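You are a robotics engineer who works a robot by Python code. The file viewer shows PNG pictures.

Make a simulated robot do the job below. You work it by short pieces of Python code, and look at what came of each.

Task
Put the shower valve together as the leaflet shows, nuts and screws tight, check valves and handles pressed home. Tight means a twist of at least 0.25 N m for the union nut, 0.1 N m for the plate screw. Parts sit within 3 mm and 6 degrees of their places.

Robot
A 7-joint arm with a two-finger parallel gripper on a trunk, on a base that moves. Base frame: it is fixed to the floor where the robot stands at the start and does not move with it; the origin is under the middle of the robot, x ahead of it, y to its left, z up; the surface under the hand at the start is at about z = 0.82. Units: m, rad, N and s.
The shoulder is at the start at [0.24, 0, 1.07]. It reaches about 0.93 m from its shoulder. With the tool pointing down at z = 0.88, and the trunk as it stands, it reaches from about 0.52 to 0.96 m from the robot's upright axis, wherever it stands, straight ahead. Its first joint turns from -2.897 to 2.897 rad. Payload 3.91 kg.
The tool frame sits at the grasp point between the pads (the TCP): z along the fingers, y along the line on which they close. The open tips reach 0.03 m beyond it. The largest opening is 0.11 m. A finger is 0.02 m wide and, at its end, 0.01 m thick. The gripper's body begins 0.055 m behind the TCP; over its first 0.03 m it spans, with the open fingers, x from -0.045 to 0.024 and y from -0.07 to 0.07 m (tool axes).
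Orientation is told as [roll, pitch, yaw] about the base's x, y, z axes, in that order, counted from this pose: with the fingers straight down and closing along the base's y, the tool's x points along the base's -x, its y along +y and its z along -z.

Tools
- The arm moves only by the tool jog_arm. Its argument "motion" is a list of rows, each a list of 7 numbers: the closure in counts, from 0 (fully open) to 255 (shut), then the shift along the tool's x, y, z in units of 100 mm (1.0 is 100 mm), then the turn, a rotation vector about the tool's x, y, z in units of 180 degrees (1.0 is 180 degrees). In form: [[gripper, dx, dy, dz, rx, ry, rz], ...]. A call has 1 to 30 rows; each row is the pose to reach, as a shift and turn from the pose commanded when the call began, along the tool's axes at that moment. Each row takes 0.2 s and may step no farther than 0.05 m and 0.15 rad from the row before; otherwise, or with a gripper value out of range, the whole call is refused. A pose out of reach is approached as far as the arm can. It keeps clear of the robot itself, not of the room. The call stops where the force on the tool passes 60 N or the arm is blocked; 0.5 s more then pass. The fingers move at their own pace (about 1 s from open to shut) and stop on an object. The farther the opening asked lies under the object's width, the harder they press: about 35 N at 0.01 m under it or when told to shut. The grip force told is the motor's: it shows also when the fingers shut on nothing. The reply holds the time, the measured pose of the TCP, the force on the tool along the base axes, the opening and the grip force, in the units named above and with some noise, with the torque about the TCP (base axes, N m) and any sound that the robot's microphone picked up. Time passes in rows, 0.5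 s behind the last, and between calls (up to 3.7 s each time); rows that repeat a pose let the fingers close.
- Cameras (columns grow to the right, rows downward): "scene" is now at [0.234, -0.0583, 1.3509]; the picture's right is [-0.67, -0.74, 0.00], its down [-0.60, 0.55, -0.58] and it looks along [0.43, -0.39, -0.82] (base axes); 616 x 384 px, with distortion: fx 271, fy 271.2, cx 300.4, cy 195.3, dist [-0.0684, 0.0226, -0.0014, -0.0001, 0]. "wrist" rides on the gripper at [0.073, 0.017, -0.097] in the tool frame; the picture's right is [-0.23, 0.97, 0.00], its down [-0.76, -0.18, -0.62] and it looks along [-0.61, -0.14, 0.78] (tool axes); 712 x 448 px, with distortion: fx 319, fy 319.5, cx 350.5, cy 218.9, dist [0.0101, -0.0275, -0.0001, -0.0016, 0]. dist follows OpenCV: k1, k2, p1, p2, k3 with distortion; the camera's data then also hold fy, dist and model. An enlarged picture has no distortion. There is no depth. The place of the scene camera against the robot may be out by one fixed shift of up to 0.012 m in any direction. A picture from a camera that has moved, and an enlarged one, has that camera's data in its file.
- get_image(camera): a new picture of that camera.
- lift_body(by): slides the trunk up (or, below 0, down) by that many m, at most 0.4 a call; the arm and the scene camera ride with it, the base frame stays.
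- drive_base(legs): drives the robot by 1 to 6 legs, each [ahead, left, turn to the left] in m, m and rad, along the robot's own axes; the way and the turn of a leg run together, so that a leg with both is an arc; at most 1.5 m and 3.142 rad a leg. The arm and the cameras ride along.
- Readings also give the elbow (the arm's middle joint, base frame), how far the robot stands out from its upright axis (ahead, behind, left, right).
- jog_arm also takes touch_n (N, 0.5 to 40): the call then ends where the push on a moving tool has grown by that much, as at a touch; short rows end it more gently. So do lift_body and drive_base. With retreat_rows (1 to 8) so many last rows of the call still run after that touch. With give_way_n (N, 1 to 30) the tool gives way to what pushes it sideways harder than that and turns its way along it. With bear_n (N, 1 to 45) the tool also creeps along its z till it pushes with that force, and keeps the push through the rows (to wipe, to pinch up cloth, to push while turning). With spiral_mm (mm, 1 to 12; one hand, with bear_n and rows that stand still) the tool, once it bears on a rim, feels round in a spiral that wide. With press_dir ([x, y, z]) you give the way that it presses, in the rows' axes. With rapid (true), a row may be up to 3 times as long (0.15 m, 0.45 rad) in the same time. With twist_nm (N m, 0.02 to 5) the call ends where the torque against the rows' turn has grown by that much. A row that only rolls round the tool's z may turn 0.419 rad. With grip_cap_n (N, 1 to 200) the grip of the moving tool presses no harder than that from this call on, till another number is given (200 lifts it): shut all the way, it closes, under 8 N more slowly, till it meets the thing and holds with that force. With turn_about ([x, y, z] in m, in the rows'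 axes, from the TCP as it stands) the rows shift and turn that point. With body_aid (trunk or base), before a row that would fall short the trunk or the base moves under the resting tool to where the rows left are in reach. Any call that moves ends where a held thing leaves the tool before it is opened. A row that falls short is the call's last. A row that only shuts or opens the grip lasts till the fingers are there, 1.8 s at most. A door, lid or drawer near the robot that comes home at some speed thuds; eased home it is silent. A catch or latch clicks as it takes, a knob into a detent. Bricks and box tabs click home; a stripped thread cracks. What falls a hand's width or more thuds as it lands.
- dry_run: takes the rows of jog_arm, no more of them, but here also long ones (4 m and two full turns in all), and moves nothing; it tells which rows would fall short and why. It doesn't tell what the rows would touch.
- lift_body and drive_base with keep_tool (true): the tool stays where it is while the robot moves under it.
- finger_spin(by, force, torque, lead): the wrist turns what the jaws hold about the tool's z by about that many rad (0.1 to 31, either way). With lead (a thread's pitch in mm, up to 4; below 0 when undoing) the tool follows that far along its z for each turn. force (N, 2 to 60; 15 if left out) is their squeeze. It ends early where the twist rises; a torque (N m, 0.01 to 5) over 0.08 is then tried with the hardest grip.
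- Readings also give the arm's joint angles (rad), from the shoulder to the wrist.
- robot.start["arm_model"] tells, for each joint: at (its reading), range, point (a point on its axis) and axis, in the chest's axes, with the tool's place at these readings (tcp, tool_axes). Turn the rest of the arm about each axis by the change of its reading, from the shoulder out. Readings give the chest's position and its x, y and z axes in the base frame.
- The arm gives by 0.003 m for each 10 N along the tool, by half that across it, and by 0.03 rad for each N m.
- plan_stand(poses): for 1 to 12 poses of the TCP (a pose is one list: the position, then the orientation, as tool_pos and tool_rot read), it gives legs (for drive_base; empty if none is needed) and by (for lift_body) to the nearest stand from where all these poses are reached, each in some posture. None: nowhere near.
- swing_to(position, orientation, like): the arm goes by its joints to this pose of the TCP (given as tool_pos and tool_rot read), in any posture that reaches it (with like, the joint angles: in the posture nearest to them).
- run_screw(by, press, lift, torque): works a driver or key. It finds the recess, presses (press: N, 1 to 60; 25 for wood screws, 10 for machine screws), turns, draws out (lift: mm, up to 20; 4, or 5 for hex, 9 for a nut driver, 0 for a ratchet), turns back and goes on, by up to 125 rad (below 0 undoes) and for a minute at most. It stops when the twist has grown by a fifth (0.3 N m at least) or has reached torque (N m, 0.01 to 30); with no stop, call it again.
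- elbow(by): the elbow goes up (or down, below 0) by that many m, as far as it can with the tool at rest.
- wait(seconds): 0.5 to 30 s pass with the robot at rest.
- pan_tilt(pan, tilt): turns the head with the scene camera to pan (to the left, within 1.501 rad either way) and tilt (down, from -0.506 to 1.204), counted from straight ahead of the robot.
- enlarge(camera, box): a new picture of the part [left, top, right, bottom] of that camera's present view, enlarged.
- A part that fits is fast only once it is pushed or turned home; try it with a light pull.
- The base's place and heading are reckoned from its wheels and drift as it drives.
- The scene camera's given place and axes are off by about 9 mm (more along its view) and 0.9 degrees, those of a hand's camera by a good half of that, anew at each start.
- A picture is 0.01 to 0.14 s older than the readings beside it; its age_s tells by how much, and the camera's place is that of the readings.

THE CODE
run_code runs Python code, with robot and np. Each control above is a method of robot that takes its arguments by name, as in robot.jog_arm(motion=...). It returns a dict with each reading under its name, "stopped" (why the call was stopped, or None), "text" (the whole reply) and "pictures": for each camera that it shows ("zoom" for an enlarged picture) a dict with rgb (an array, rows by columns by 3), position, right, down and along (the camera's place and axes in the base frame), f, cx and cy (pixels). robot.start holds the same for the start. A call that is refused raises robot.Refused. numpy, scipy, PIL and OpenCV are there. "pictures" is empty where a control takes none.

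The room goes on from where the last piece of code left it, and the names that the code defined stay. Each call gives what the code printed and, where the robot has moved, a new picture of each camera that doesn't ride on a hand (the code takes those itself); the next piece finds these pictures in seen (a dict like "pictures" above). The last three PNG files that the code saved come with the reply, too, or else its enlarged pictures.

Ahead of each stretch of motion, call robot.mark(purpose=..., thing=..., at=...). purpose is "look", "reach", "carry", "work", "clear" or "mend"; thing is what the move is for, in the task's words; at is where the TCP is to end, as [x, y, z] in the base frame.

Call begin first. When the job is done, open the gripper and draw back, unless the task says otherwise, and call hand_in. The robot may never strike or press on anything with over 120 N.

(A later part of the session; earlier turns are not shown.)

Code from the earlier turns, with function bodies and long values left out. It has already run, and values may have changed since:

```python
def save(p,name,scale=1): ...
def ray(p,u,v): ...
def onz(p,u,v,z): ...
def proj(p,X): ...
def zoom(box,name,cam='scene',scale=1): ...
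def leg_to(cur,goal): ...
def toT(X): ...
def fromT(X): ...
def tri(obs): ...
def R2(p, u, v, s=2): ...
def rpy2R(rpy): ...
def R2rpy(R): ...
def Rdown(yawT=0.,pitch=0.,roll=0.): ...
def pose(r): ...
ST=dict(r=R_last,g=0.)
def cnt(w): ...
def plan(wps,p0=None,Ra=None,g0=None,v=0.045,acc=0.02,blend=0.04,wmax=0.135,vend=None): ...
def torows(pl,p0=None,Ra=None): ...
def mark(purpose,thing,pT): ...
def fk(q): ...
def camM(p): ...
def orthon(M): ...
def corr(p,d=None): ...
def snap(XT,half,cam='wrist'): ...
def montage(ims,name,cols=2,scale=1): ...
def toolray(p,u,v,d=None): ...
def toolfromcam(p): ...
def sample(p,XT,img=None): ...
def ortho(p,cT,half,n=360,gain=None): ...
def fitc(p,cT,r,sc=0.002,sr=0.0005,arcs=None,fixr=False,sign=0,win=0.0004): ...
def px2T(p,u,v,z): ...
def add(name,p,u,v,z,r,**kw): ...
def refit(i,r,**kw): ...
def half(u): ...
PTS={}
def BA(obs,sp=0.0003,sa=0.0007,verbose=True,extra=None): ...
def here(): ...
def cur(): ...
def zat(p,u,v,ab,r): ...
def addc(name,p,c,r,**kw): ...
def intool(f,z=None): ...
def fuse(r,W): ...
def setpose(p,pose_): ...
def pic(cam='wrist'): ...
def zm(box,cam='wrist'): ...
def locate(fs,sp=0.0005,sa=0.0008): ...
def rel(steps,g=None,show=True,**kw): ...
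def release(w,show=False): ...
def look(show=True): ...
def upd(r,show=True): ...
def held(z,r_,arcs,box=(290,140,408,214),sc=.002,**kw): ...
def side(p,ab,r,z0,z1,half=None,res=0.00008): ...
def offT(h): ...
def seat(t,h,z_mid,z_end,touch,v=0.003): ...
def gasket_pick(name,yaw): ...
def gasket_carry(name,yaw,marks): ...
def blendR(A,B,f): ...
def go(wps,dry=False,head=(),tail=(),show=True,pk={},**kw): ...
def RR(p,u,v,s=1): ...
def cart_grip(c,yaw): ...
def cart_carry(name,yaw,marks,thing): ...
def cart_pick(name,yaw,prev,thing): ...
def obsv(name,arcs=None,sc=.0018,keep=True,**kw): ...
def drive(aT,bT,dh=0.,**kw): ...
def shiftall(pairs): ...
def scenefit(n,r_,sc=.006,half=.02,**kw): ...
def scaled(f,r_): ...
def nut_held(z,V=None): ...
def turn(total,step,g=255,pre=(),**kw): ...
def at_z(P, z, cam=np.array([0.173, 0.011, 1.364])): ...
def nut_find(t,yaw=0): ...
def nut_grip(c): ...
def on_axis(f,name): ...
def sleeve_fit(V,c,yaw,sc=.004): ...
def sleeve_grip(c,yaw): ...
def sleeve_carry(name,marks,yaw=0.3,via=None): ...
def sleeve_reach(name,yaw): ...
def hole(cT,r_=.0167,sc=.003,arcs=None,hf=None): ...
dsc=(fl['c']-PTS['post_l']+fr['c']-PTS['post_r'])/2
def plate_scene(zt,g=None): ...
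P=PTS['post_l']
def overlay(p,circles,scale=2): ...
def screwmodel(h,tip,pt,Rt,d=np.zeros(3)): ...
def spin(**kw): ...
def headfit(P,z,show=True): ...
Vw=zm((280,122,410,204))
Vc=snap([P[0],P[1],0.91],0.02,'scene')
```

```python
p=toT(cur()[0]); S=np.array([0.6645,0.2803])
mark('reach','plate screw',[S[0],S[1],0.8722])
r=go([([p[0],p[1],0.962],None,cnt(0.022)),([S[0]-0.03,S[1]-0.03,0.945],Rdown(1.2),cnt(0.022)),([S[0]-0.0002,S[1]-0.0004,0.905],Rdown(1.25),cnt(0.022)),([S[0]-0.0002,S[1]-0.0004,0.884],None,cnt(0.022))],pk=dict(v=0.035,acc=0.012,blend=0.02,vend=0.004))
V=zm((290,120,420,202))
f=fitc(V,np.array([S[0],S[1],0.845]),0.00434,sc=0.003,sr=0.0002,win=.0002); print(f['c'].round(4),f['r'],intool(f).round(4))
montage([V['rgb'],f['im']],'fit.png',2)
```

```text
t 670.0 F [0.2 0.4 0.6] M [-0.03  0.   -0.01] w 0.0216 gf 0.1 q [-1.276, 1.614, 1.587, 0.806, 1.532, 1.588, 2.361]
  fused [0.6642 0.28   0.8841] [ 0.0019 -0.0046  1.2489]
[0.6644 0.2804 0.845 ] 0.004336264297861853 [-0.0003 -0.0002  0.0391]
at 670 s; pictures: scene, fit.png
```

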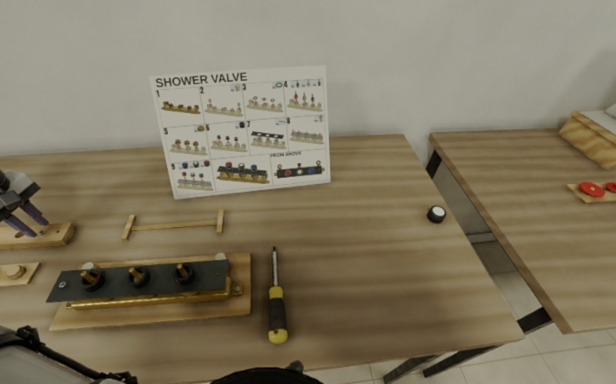

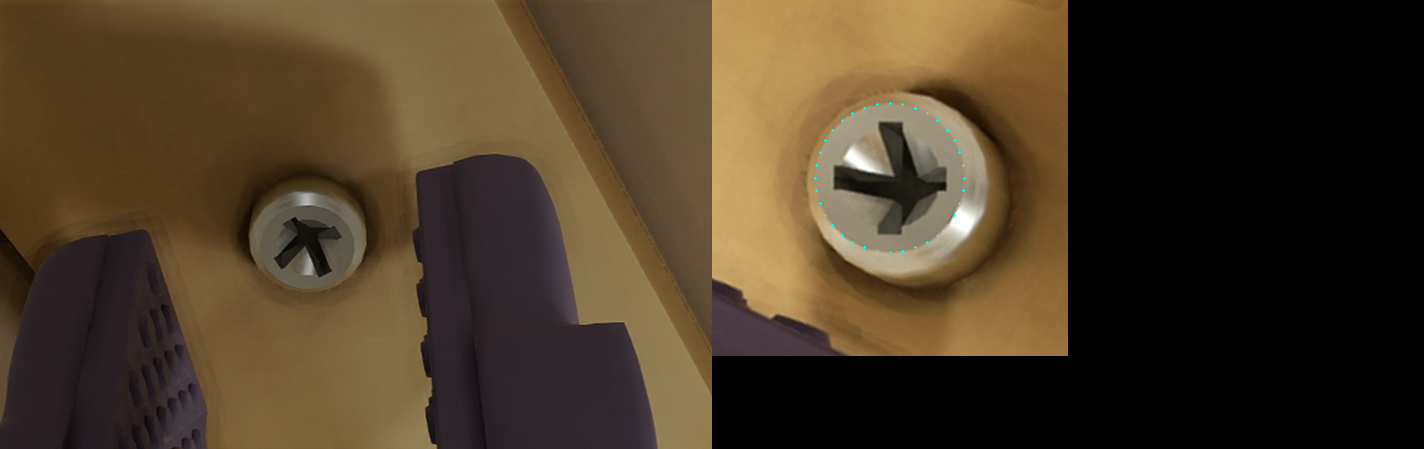

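```python
r=go([([0.6642,0.2800,0.8725],None,cnt(0.019))],pk=dict(v=0.004,acc=0.004,blend=0.002,vend=0.0015),touch_n=4)
V=zm((290,120,420,202))
f=fitc(V,np.array([S[0],S[1],0.845]),0.00434,sc=0.003,sr=0.0002,win=.0002); h=intool(f); print(f['c'].round(4),f['r'],h.round(4))
montage([V['rgb'],f['im']],'fit.png',2)
```

```text
t 671.3 F [-0.   0.2 -0.2] M [ 0.03 -0.02 -0.02] w 0.019 gf 0.0 q [-1.276, 1.6, 1.593, 0.806, 1.539, 1.573, 2.361]
  fused [0.6644 0.2804 0.8725] [ 0.0023 -0.0051  1.2491]
[0.6645 0.2798 0.845 ] 0.004329697796367427 [ 0.0007 -0.0004  0.0275]
at 671 s; pictures: scene, fit.png
```

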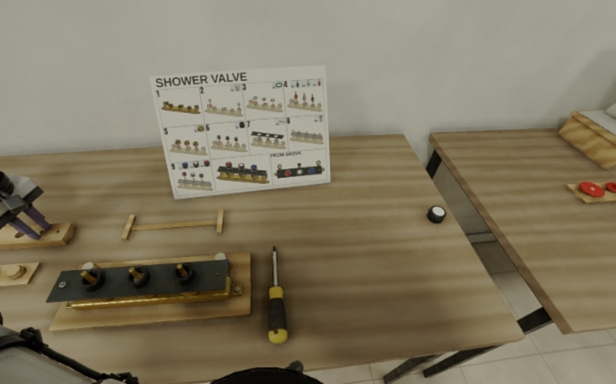

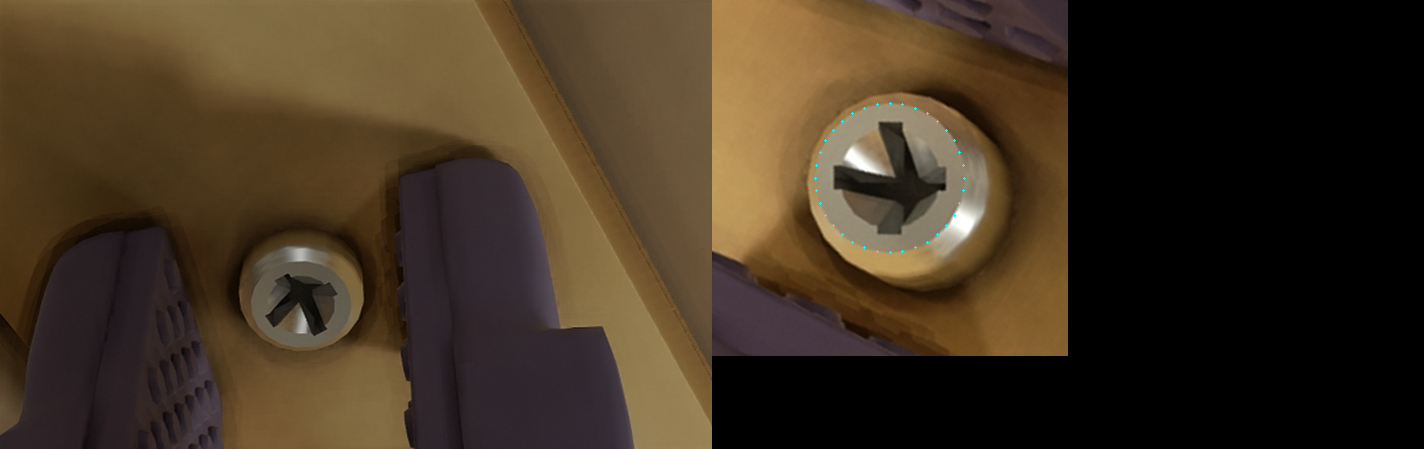

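```python
d=offT([0.0004,-0.0002,0])
r=rel([(d[0],d[1],0.0,cnt(0.016)),(d[0],d[1],0.0,255)])
V=zm((290,120,420,202)); save(V,'V.png',1)
p=toT(cur()[0]); P=PTS['post_r']
wps=[([p[0],p[1],0.915],),([p[0]-0.03,p[1]-0.07,0.985],),([P[0]+0.045,P[1]+0.04,1.0],Rdown(1.1)),([P[0]+0.0004,P[1]+0.0004,0.99],Rdown(1.1)),([P[0]+0.0004,P[1]+0.0004,0.964],)]
go(wps,pk=dict(v=0.04,acc=0.008,blend=0.02,vend=0.004),dry=True)
go(wps+[([P[0],P[1],0.935],Rdown(0.2))],pk=dict(v=0.045,acc=0.02,blend=0.02),dry=True)
```

```text
t 672.3 F [-0.2  1.3 -0.3] M [ 0.   -0.04 -0.02] w 0.0088 gf 35.4 q [-1.278, 1.6, 1.593, 0.81, 1.539, 1.573, 2.36]
  fused [0.6643 0.2799 0.8726] [ 0.0023 -0.0051  1.2487]
20 every row is in reach
21 every row is in reach
at 672 s; pictures: scene, V.png
```

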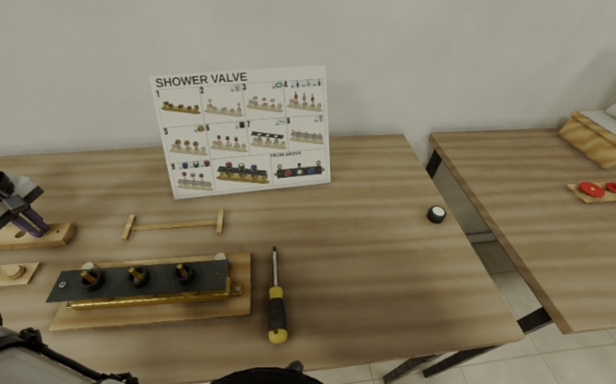

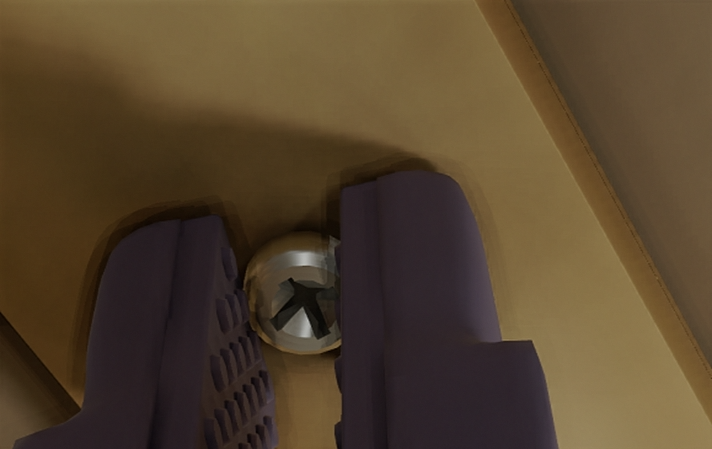

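```python
mark('carry','plate screw',[P[0],P[1],0.94])
wps=[([p[0],p[1],0.915],),([p[0]-0.03,p[1]-0.07,0.985],),([P[0]+0.045,P[1]+0.04,1.0],Rdown(1.25)),([P[0]+0.0004,P[1]+0.0004,0.99],),([P[0]+0.0004,P[1]+0.0004,0.964],)]
r=go(wps,pk=dict(v=0.04,acc=0.008,blend=0.02,vend=0.004))
pt,Rt=cur()
Vw=zm((290,122,410,197))
fh=fitc(Vw,np.array([P[0],P[1],0.903]),0.00367,sr=.0002,sc=.0025,win=.00015); print('hole',fh['c'].round(4),fh['r'],fh['err'],P)
m=screwmodel([0.0003,-0.0002,0.0275],[0.0003,-0.0002,0.0442],pt,Rt)
save({'rgb':overlay(Vw,m+[(fromT(fh['c']),np.array([0,0,1.]),fh['r'],(0,255,0))])},'ow.png')
pic('scene'); Vc=snap([P[0],P[1],0.92],0.02,'scene')
m=screwmodel([0.0003,-0.0002,0.0275],[0.0003,-0.0002,0.0442],pt,Rt,fromT(dsc))
save({'rgb':overlay(Vc,m+[(fromT(fh['c']+dsc),np.array([0,0,1.]),fh['r'],(0,255,0))])},'oc.png')
```

```text
t 676.6 F [-0.6  0.7  0.4] M [-0.03  0.    0.02] w 0.0088 gf 35.2 q [-1.634, 1.806, 1.29, 2.473, 1.211, 1.559, 1.021]
  fused [ 0.4905 -0.1533  0.9629] [ 0.0014 -0.0055  1.2487]
hole [ 0.4902 -0.1528  0.903 ] 0.0036747254830485137 0.0190621943526423 [ 0.48939584 -0.15290218  0.8991847 ]
at 677 s; pictures: scene, ow.png, oc.png
```

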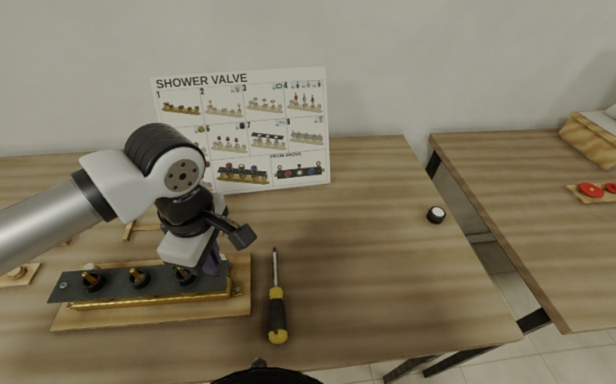

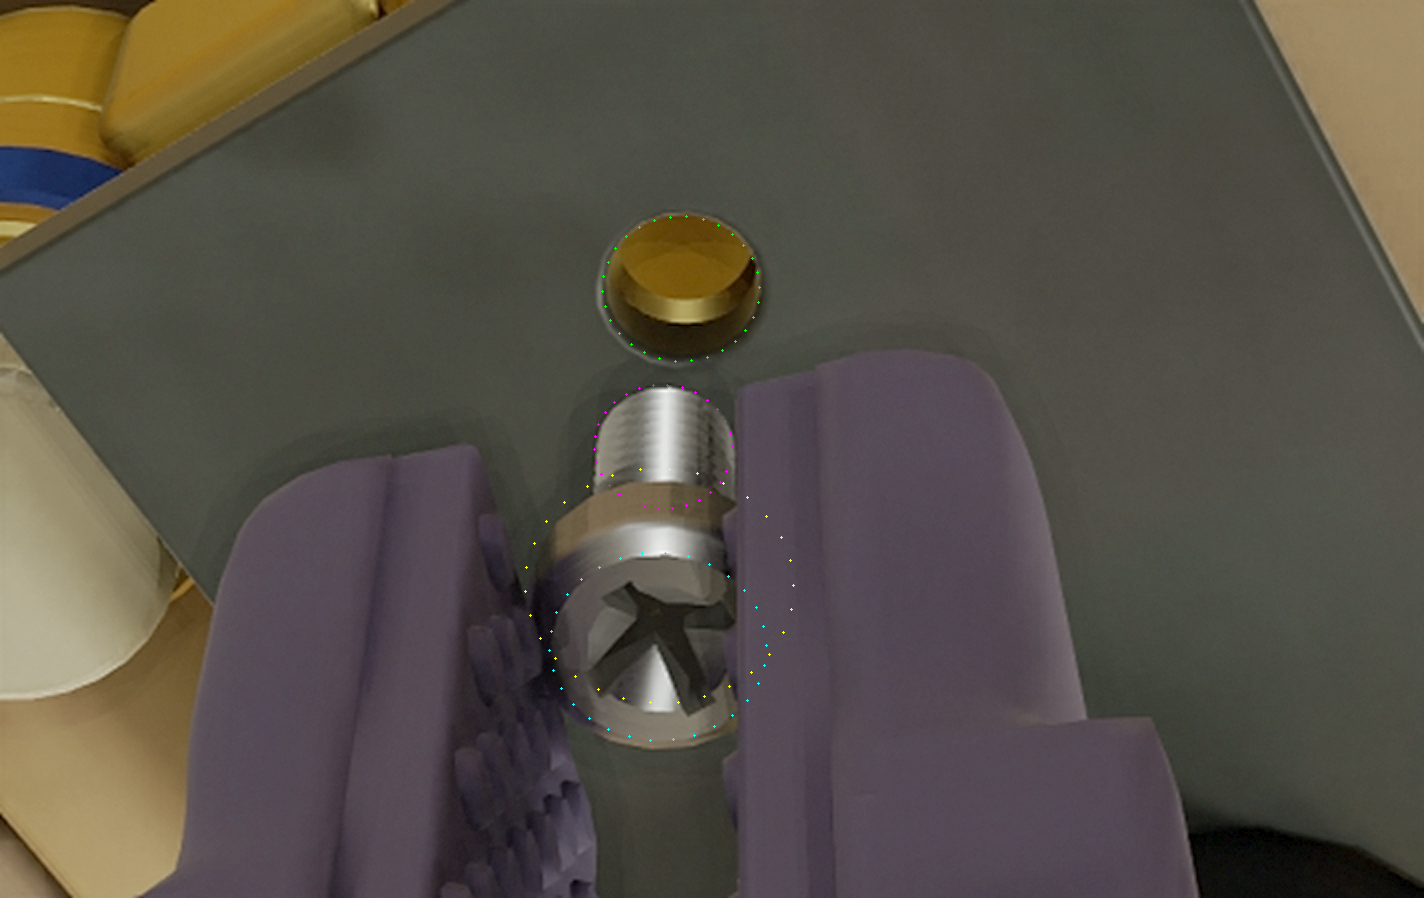

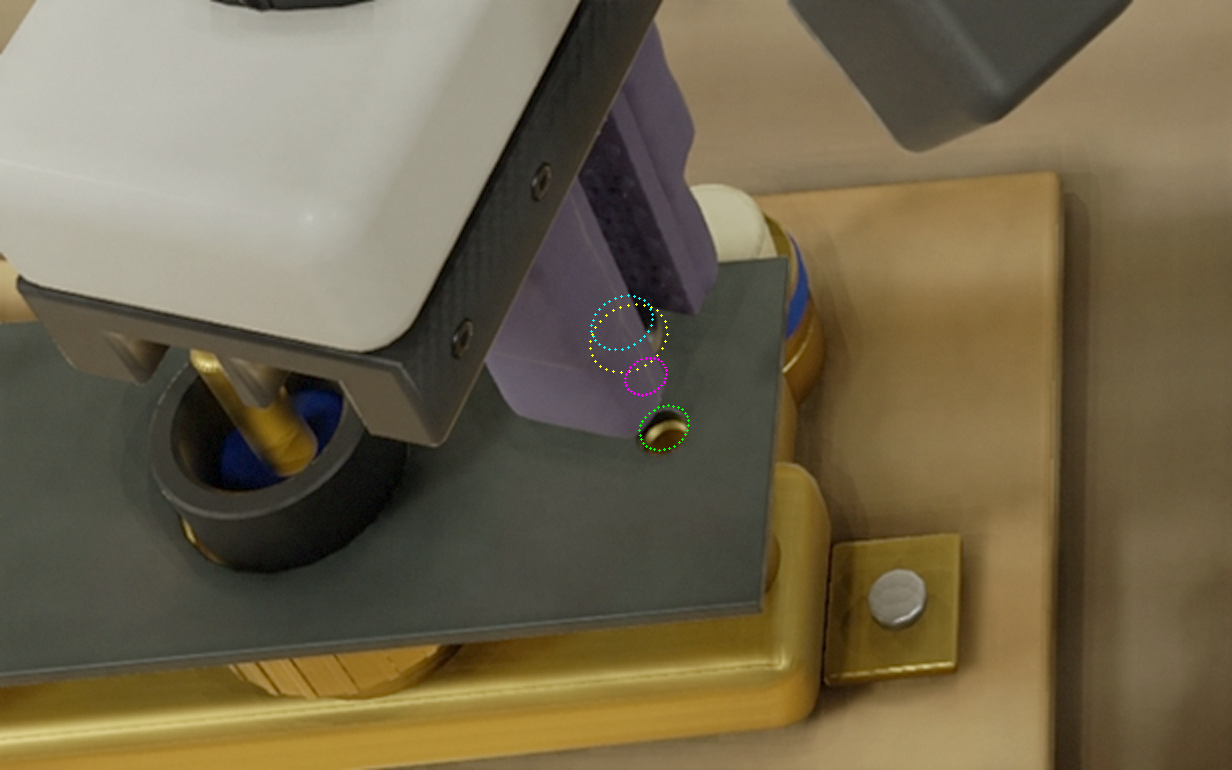

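```python
htip=[0.0002,-0.0002,0.0442]
tgt=np.array([0.4898,-0.1531])
o=offT(htip); print(o, tgt-o[:2], toT(cur()[0]))
r=go([([tgt[0]-o[0],tgt[1]-o[1],0.954],),([tgt[0]-o[0],tgt[1]-o[1],0.9375],)],pk=dict(v=0.003,acc=0.003,blend=0.002,vend=0.0015),touch_n=5)
Vw=zm((290,122,410,197)); pt,Rt=cur()
m=screwmodel([0.0001,-0.0002,0.0275],htip,pt,Rt)
save({'rgb':overlay(Vw,m[:2])},'ow.png')
```

```text
[ 1.42720483e-04 -2.25204001e-06 -4.42006745e-02] [ 0.48965728 -0.15309775] [ 0.49049005 -0.15333936  0.9629449 ]
t 679.2 F [-0.1 -0.4  0.7] M [ 0.02 -0.05  0.  ] w 0.0088 gf 35.5 q [-1.635, 1.799, 1.354, 2.496, 1.267, 1.518, 1.014]
   > stopped in row 9: the force on the tool changed by as much as was asked; the commanded pose now lies on the row's line, as far along as the tool got
  fused [ 0.4889 -0.1533  0.9401] [-2.0000e-04 -6.6000e-03  1.2496e+00]
at 679 s; pictures: scene, ow.png
```

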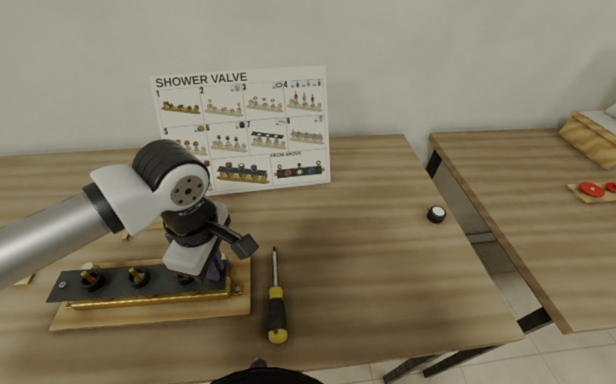

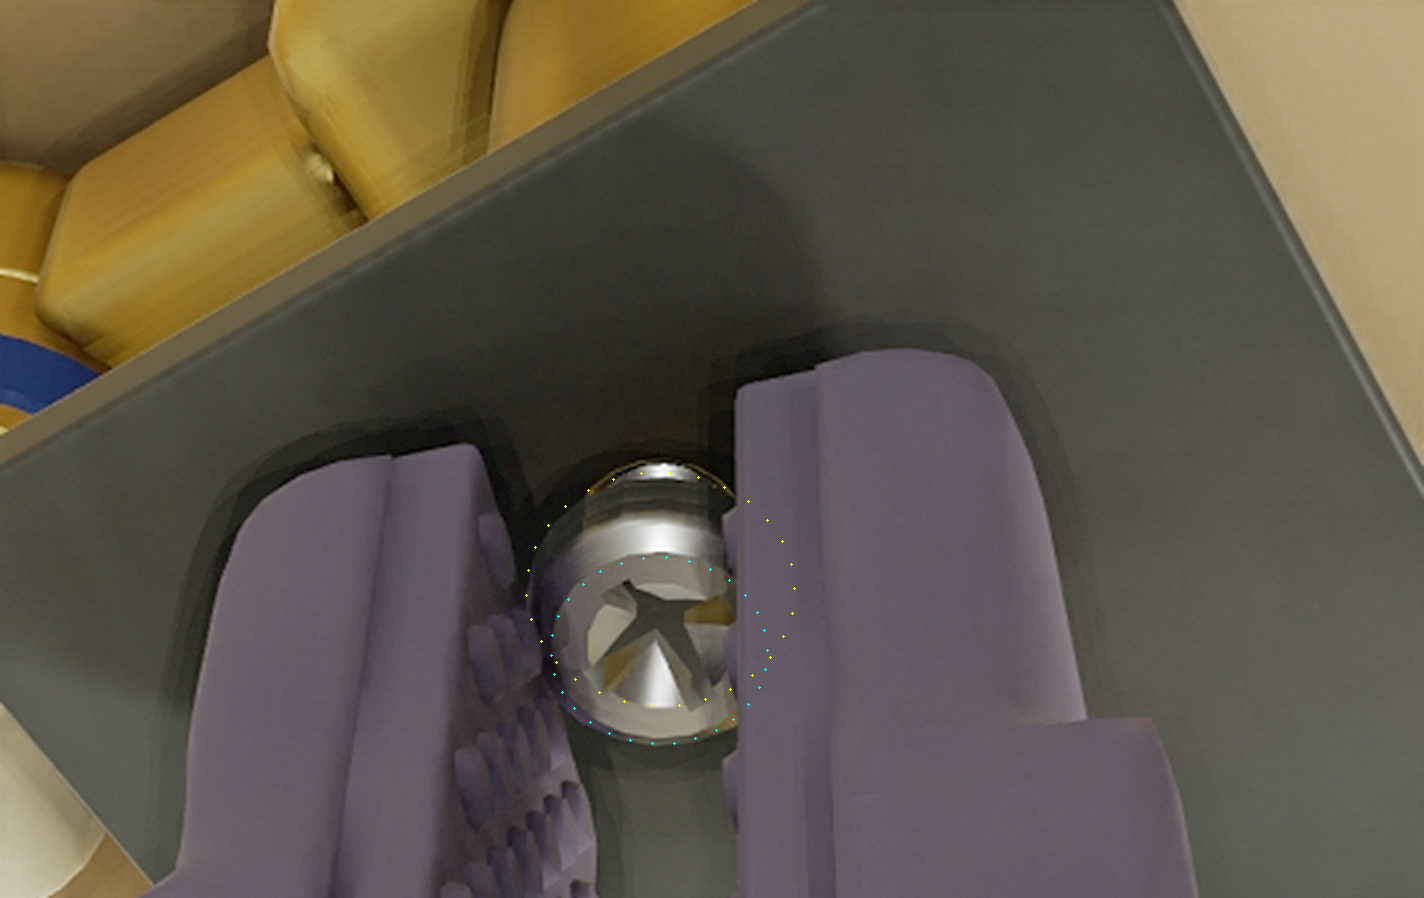

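```python
mark('work','plate screw',[0.489,-0.1533,0.9355])
r=spin(by=31,force=35,torque=0.18,lead=0.85)
PR=np.array([0.4894,-0.1531])
Vw=zm((280,122,410,204)); save({'rgb':overlay(Vw,[])},'ow.png')
fw=fitc(Vw,np.array([PR[0],PR[1],0.910]),0.00434,sc=0.0025,sr=0.00015,win=.00015); print(fw['c'].round(4),fw['r'],intool(fw).round(4))
pic('scene'); Vc=snap([P[0],P[1],0.91],0.02,'scene'); save({'rgb':overlay(Vc,[])},'oc.png')
```

```text
t 738.9 F [-1.   0.   0.6] M [-0.02 -0.    0.04] w 0.0163 gf 0.1 q [-1.566, 1.527, 1.274, 2.501, 1.367, 1.782, 2.704]
   > mean force: [-0.01, 0.03, 0.06]
   > fingers rolled: 13.265
   > strokes: 9
  fused [ 0.4892 -0.1542  0.9381] [ 0.0103 -0.0045 -0.5119]
[ 0.4896 -0.1543  0.91  ] 0.004356939425692658 [-0.0004 -0.0002  0.0281]
at 739 s; pictures: scene, ow.png, oc.png
```

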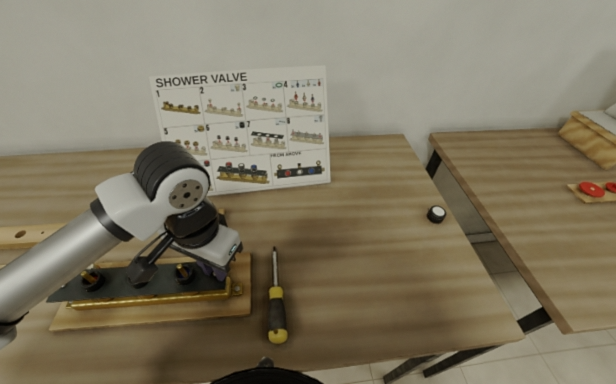

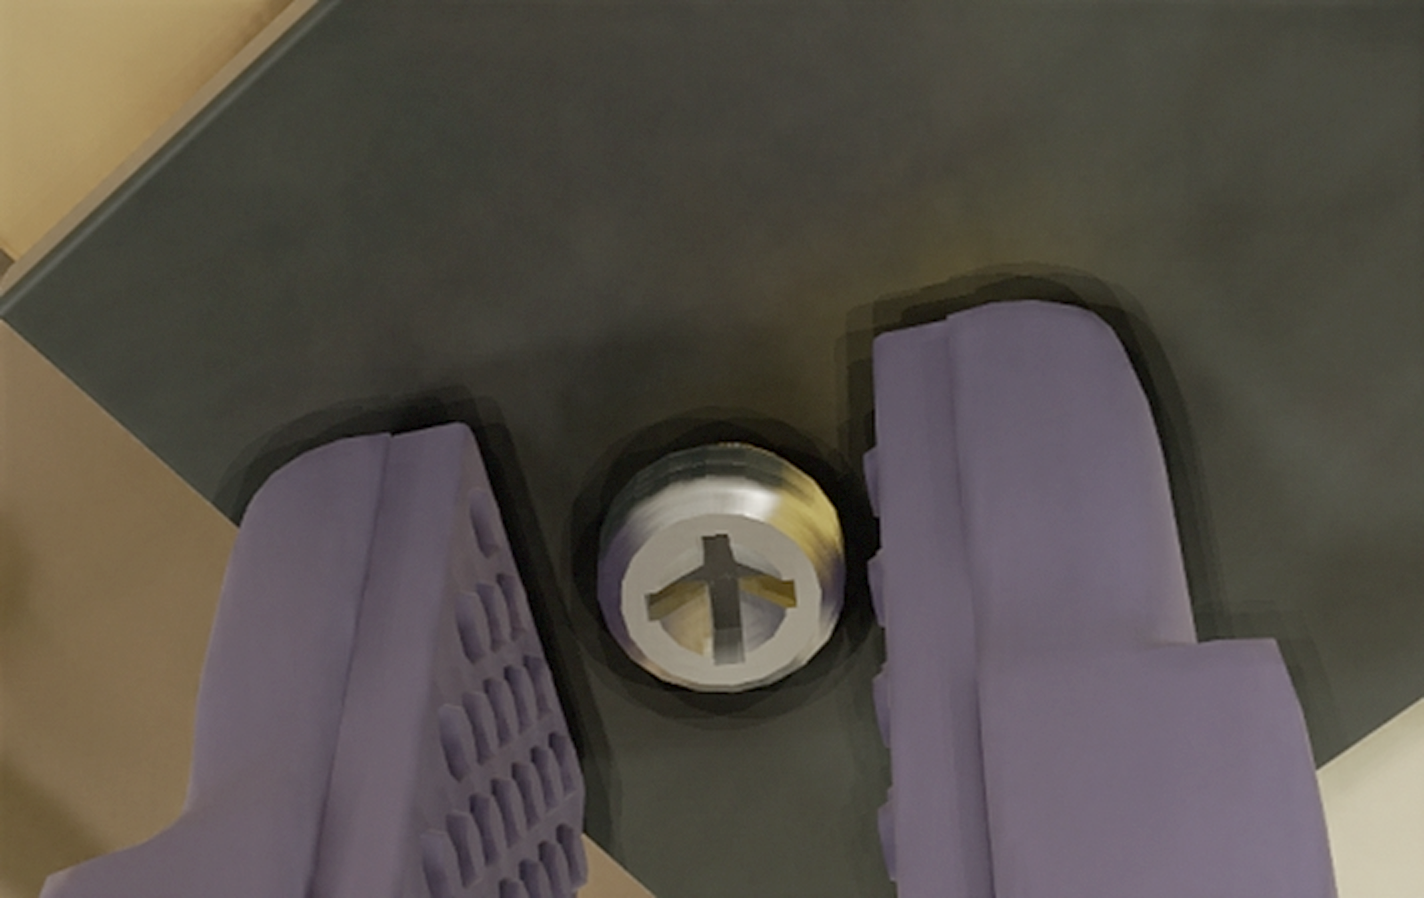

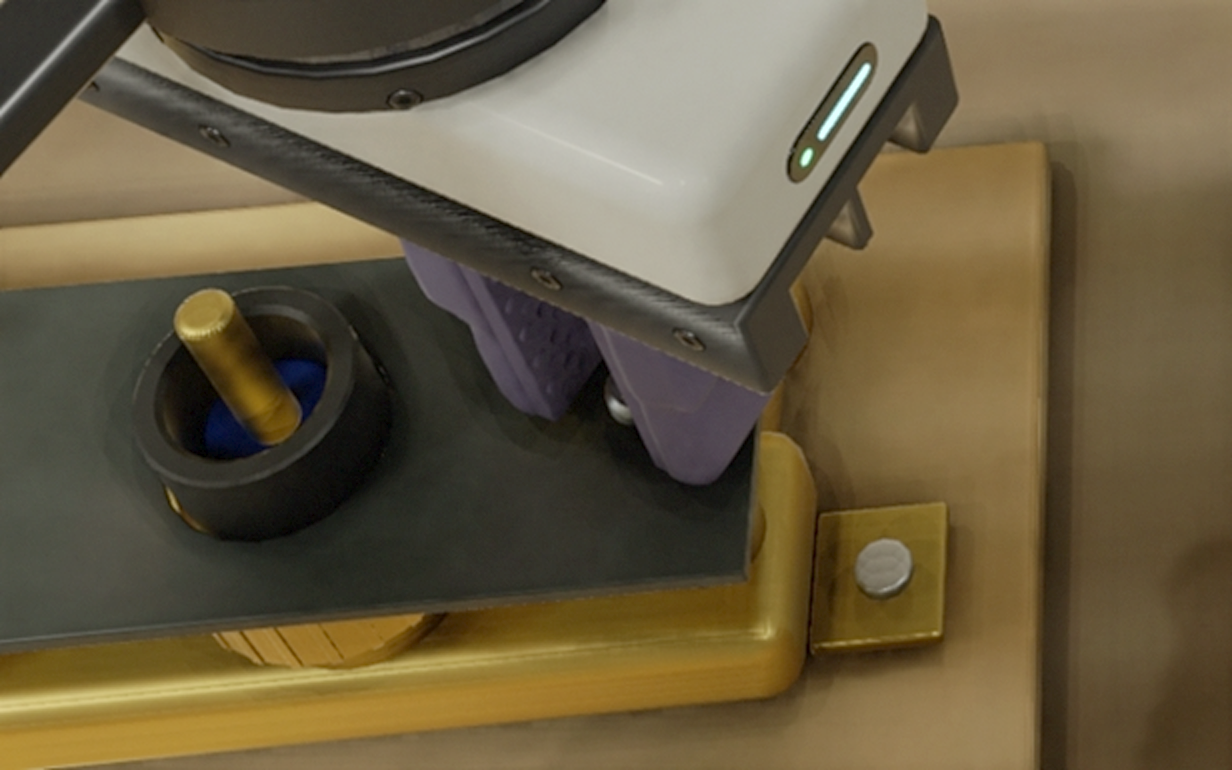

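```python
r=spin(by=24,force=35,torque=0.18,lead=0.9)
Vw=zm((280,122,410,204)); save({'rgb':overlay(Vw,[])},'ow.png')
fw=fitc(Vw,np.array([PR[0],PR[1],0.907]),0.00434,sc=0.0025,sr=0.00015,win=.00015); print(fw['c'].round(4),fw['r'],intool(fw).round(4))
pic('scene'); Vc=snap([P[0],P[1],0.91],0.02,'scene'); save({'rgb':overlay(Vc,[])},'oc.png')
```

```text
t 802.5 F [ 0.4 -0.1  1.1] M [ 0.02  0.03 -0.01] w 0.0166 gf 0.1 q [-1.566, 1.513, 1.279, 2.499, 1.372, 1.789, 2.714]
   > mean force: [-0.14, -0.34, 0.1]
   > fingers rolled: 18.85
   > strokes: 7
  fused [ 0.4896 -0.154   0.9356] [ 0.0018 -0.0034 -0.5201]
[ 0.4902 -0.1547  0.907 ] 0.004369131733627409 [-0.0007 -0.0004  0.0286]
at 803 s; pictures: scene, ow.png, oc.png
```

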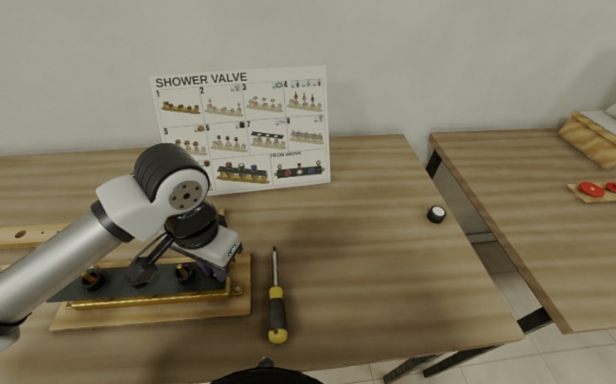

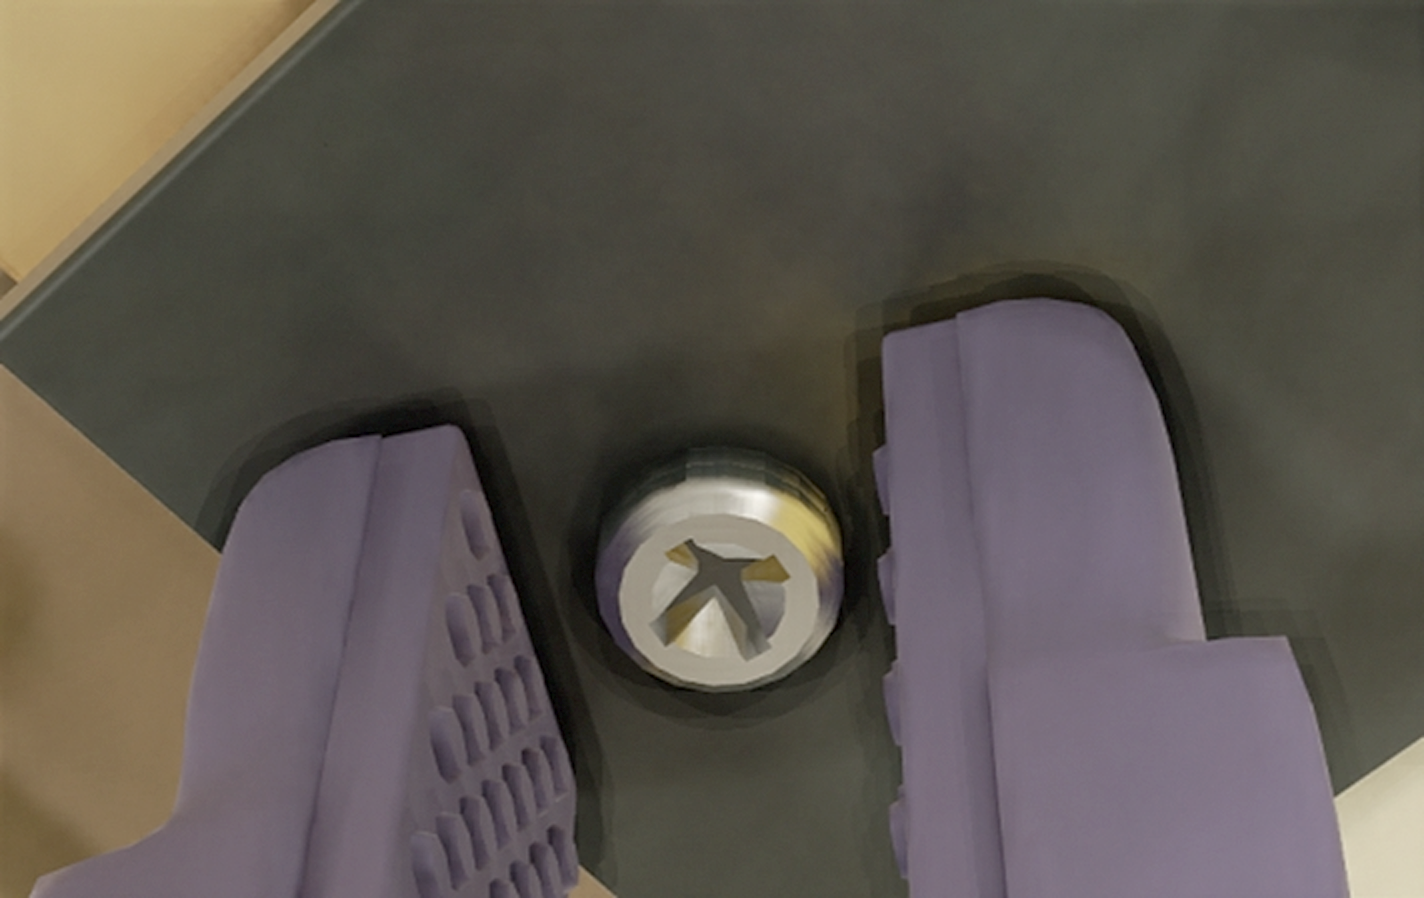

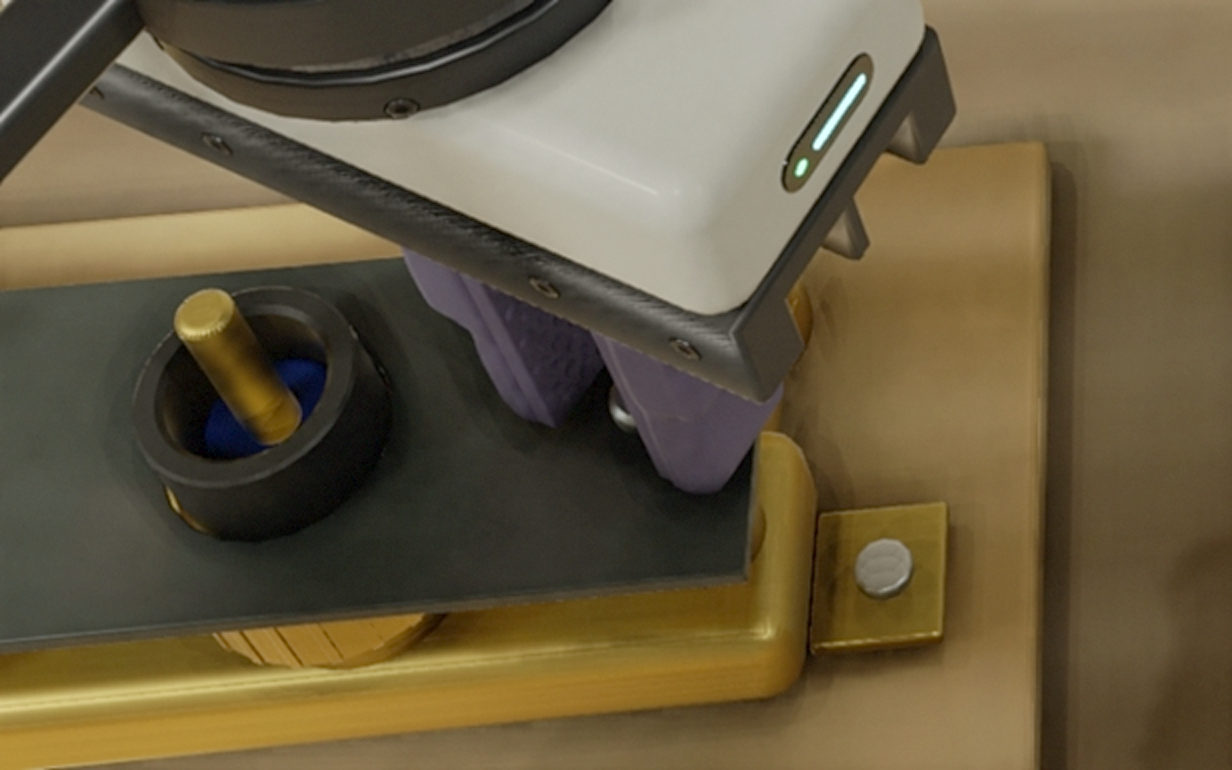

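```python
r=spin(by=10,force=35,torque=0.18,lead=0.9)
Vw=zm((280,122,410,204)); save({'rgb':overlay(Vw,[])},'ow.png')
fw=fitc(Vw,np.array([PR[0],PR[1],0.907]),0.00434,sc=0.0025,sr=0.00015,win=.00015); print(fw['c'].round(4),fw['r'],intool(fw).round(4))
pic('scene'); Vc=snap([P[0],P[1],0.91],0.02,'scene'); save({'rgb':overlay(Vc,[])},'oc.png')
```

```text
t 858.7 F [0.7 0.1 0. ] M [ 0.03 -0.03 -0.01] w 0.0162 gf 0.1 q [-1.593, 1.604, 1.309, 2.501, 1.344, 1.695, 0.164]
   > mean force: [0.14, -0.12, -0.11]
   > fingers rolled: 10.001
   > strokes: 6
  fused [ 0.4893 -0.1538  0.9353] [-0.0045  0.0036  2.0501]
[ 0.4893 -0.1531  0.907 ] 0.004363337358353486 [-0.0007 -0.0002  0.0283]
at 859 s; pictures: scene, ow.png, oc.png
```

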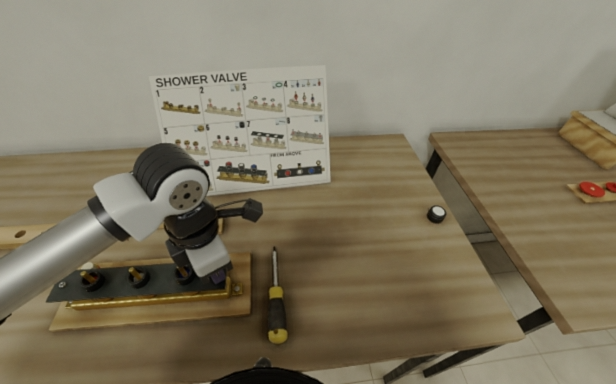

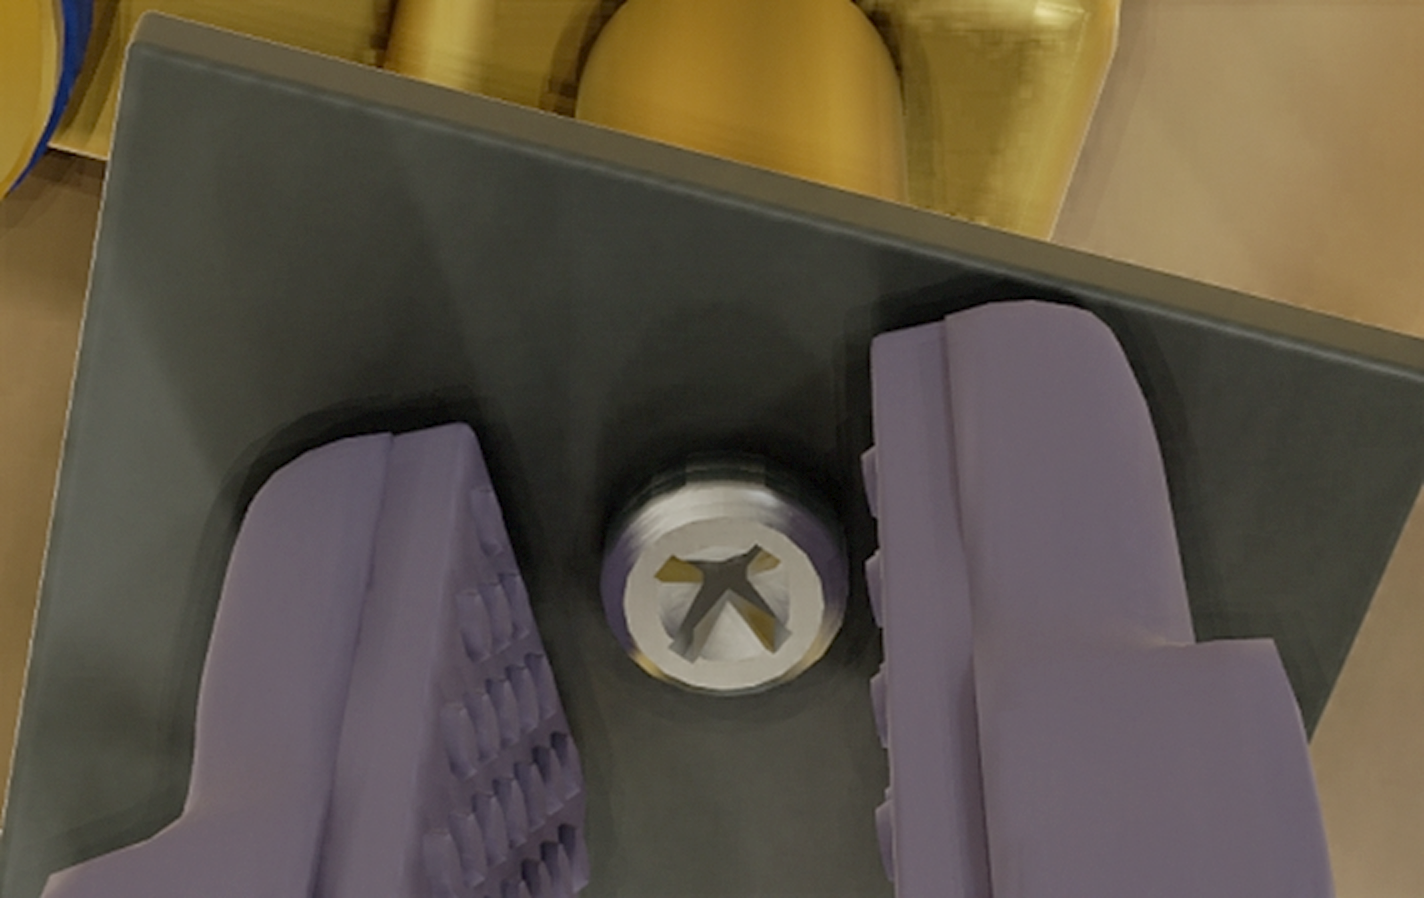

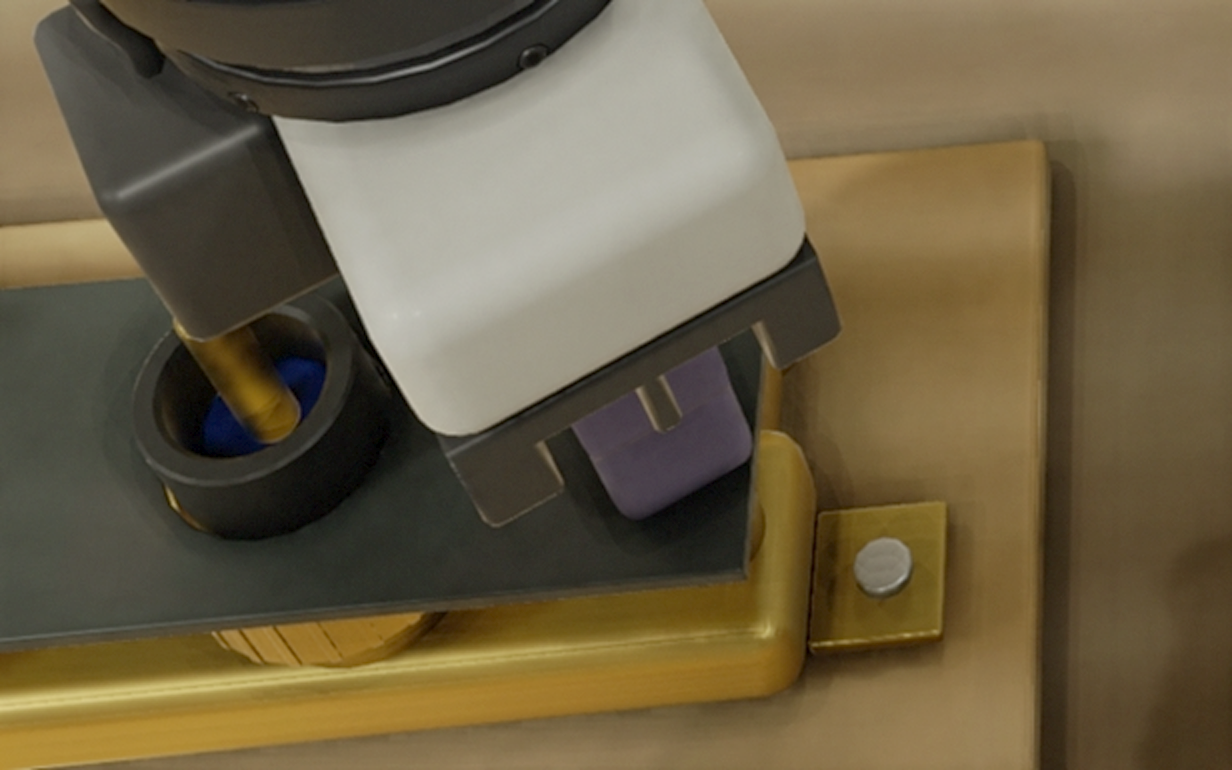

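```python
def crossang(V,c):
    q=corr(V); th=np.radians(np.arange(0,360,1.)); out=0
    prof=[]
    for rr in (0.0031,0.0033):
        Pp=np.stack([c[0]+rr*np.cos(th),c[1]+rr*np.sin(th),np.full_like(th,c[2])],-1)
        prof.append(np.nan_to_num(sample(q,Pp[None]))[0].sum(-1))
    pr=np.mean(prof,0); z=np.sum((pr.max()-pr)*np.exp(4j*th))
    return np.degrees(np.angle(z)/4)%90
print('now',crossang(Vw,fw['c']))
q=corr(Vw)
def ang_from_px(pts,dyaw):
    X=np.array([px2T(Vw,(u+.5)/2-.5,(v+.5)/2-.5,0.907) for u,v in pts]); c=X.mean(0)
    a=np.arctan2(X[:,1]-c[1],X[:,0]-c[0]); return (np.degrees(np.angle(np.exp(4j*a).sum())/4+dyaw))%90, np.hypot(X[:,1]-c[1],X[:,0]-c[0]).round(4)
print('now px',ang_from_px([(664,568),(769,555),(783,642),(682,655)],0))
print('before px',ang_from_px([(679,547),(781,567),(756,654),(659,637)],-0.5201-2.0501))
print('before2 px',ang_from_px([(715,535),(794,595),(730,663),(647,607)],-0.5119-2.0501))
print('expected changes',np.degrees(-10.001)%90,np.degrees(-18.85)%90)
print(r['text'])
montage([fw['im'],side(Vw,fw['c'],0.0055,0.898,0.913,res=0.00004)],'fit.png',2,2)
```

```text
now 68.16749017014922
now px (np.float64(68.00248147825492), array([0.0032, 0.0032, 0.0032, 0.0032]))
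before px (np.float64(79.75890456623071), array([0.0032, 0.0032, 0.0031, 0.0032]))
before2 px (np.float64(53.11951657677278), array([0.0033, 0.0032, 0.0032, 0.0033]))
expected changes 56.98490908966369 89.97455617839819
clock: 858.7
tool_pos: [0.3052, -0.4129, 0.9364]
tool_rot: [-0.004, 0.004, 1.42]
contact_force: [0.6, -0.3, 0.0]
mean force: [0.14, -0.12, -0.11]
torque: [0.01, -0.04, -0.01]
gripper_width: 0.0162
finger_force: 0.1
joint angles: [-1.593, 1.604, 1.309, 2.501, 1.344, 1.695, 0.164]
elbow: [0.2657, -0.056, 1.0872]
trunk travel left (down, up): [-0.578, 0.105]
robot x, y, heading: [-0.1632, -0.1903, -0.631]
stands out: [0.569, 0.34, 0.428, 0.34]
chest position: [-0.0496, -0.2728, 1.0651]
chest axes: [[0.8078, -0.5895, 0.0], [0.5895, 0.8078, 0.0], [0.0, 0.0, 1.0]]
head pan, tilt: [-0.099, 0.819]
fingers rolled: 10.001
strokes: 6
at 859 s; pictures: fit.png
```

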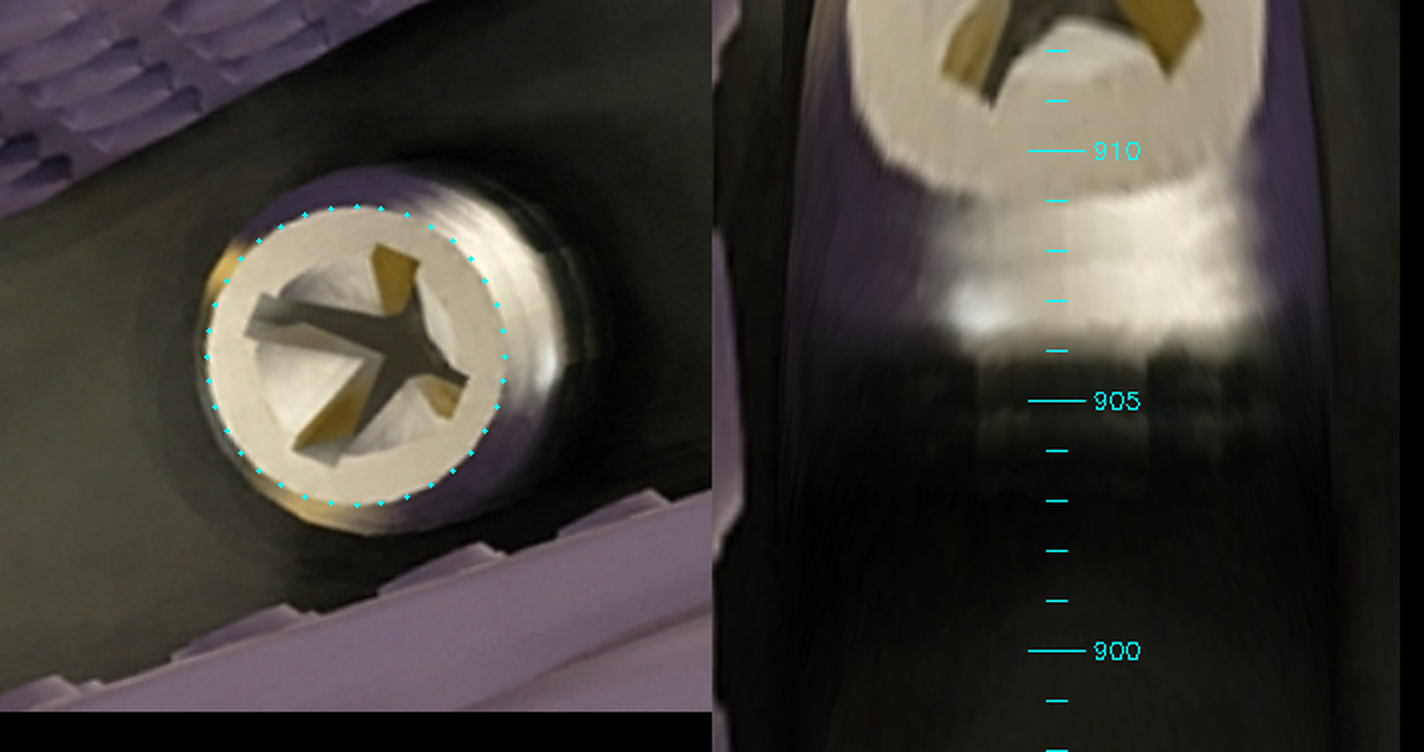

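```python
a0=crossang(Vw,fw['c'])
r=turn(0.3,0.02,pre=(255,),twist_nm=0.17)
print(r['torque'],r['contact_force'],r['stopped'])
Vw=zm((280,122,410,204)); save({'rgb':overlay(Vw,[])},'ow.png')
```

```text
t 862.9 F [-1.7 -0.4  0.2] M [0.03 0.03 0.02] w 0.0087 gf 35.0 q [-1.6, 1.644, 1.314, 2.496, 1.319, 1.663, 0.478]
  fused [ 0.4891 -0.1536  0.9357] [-2.0000e-04  2.6000e-03  1.7462e+00]
[0.04, 0.01, 0.02] [-1.6, 0.7, 0.2] None
at 863 s; pictures: scene, ow.png
```

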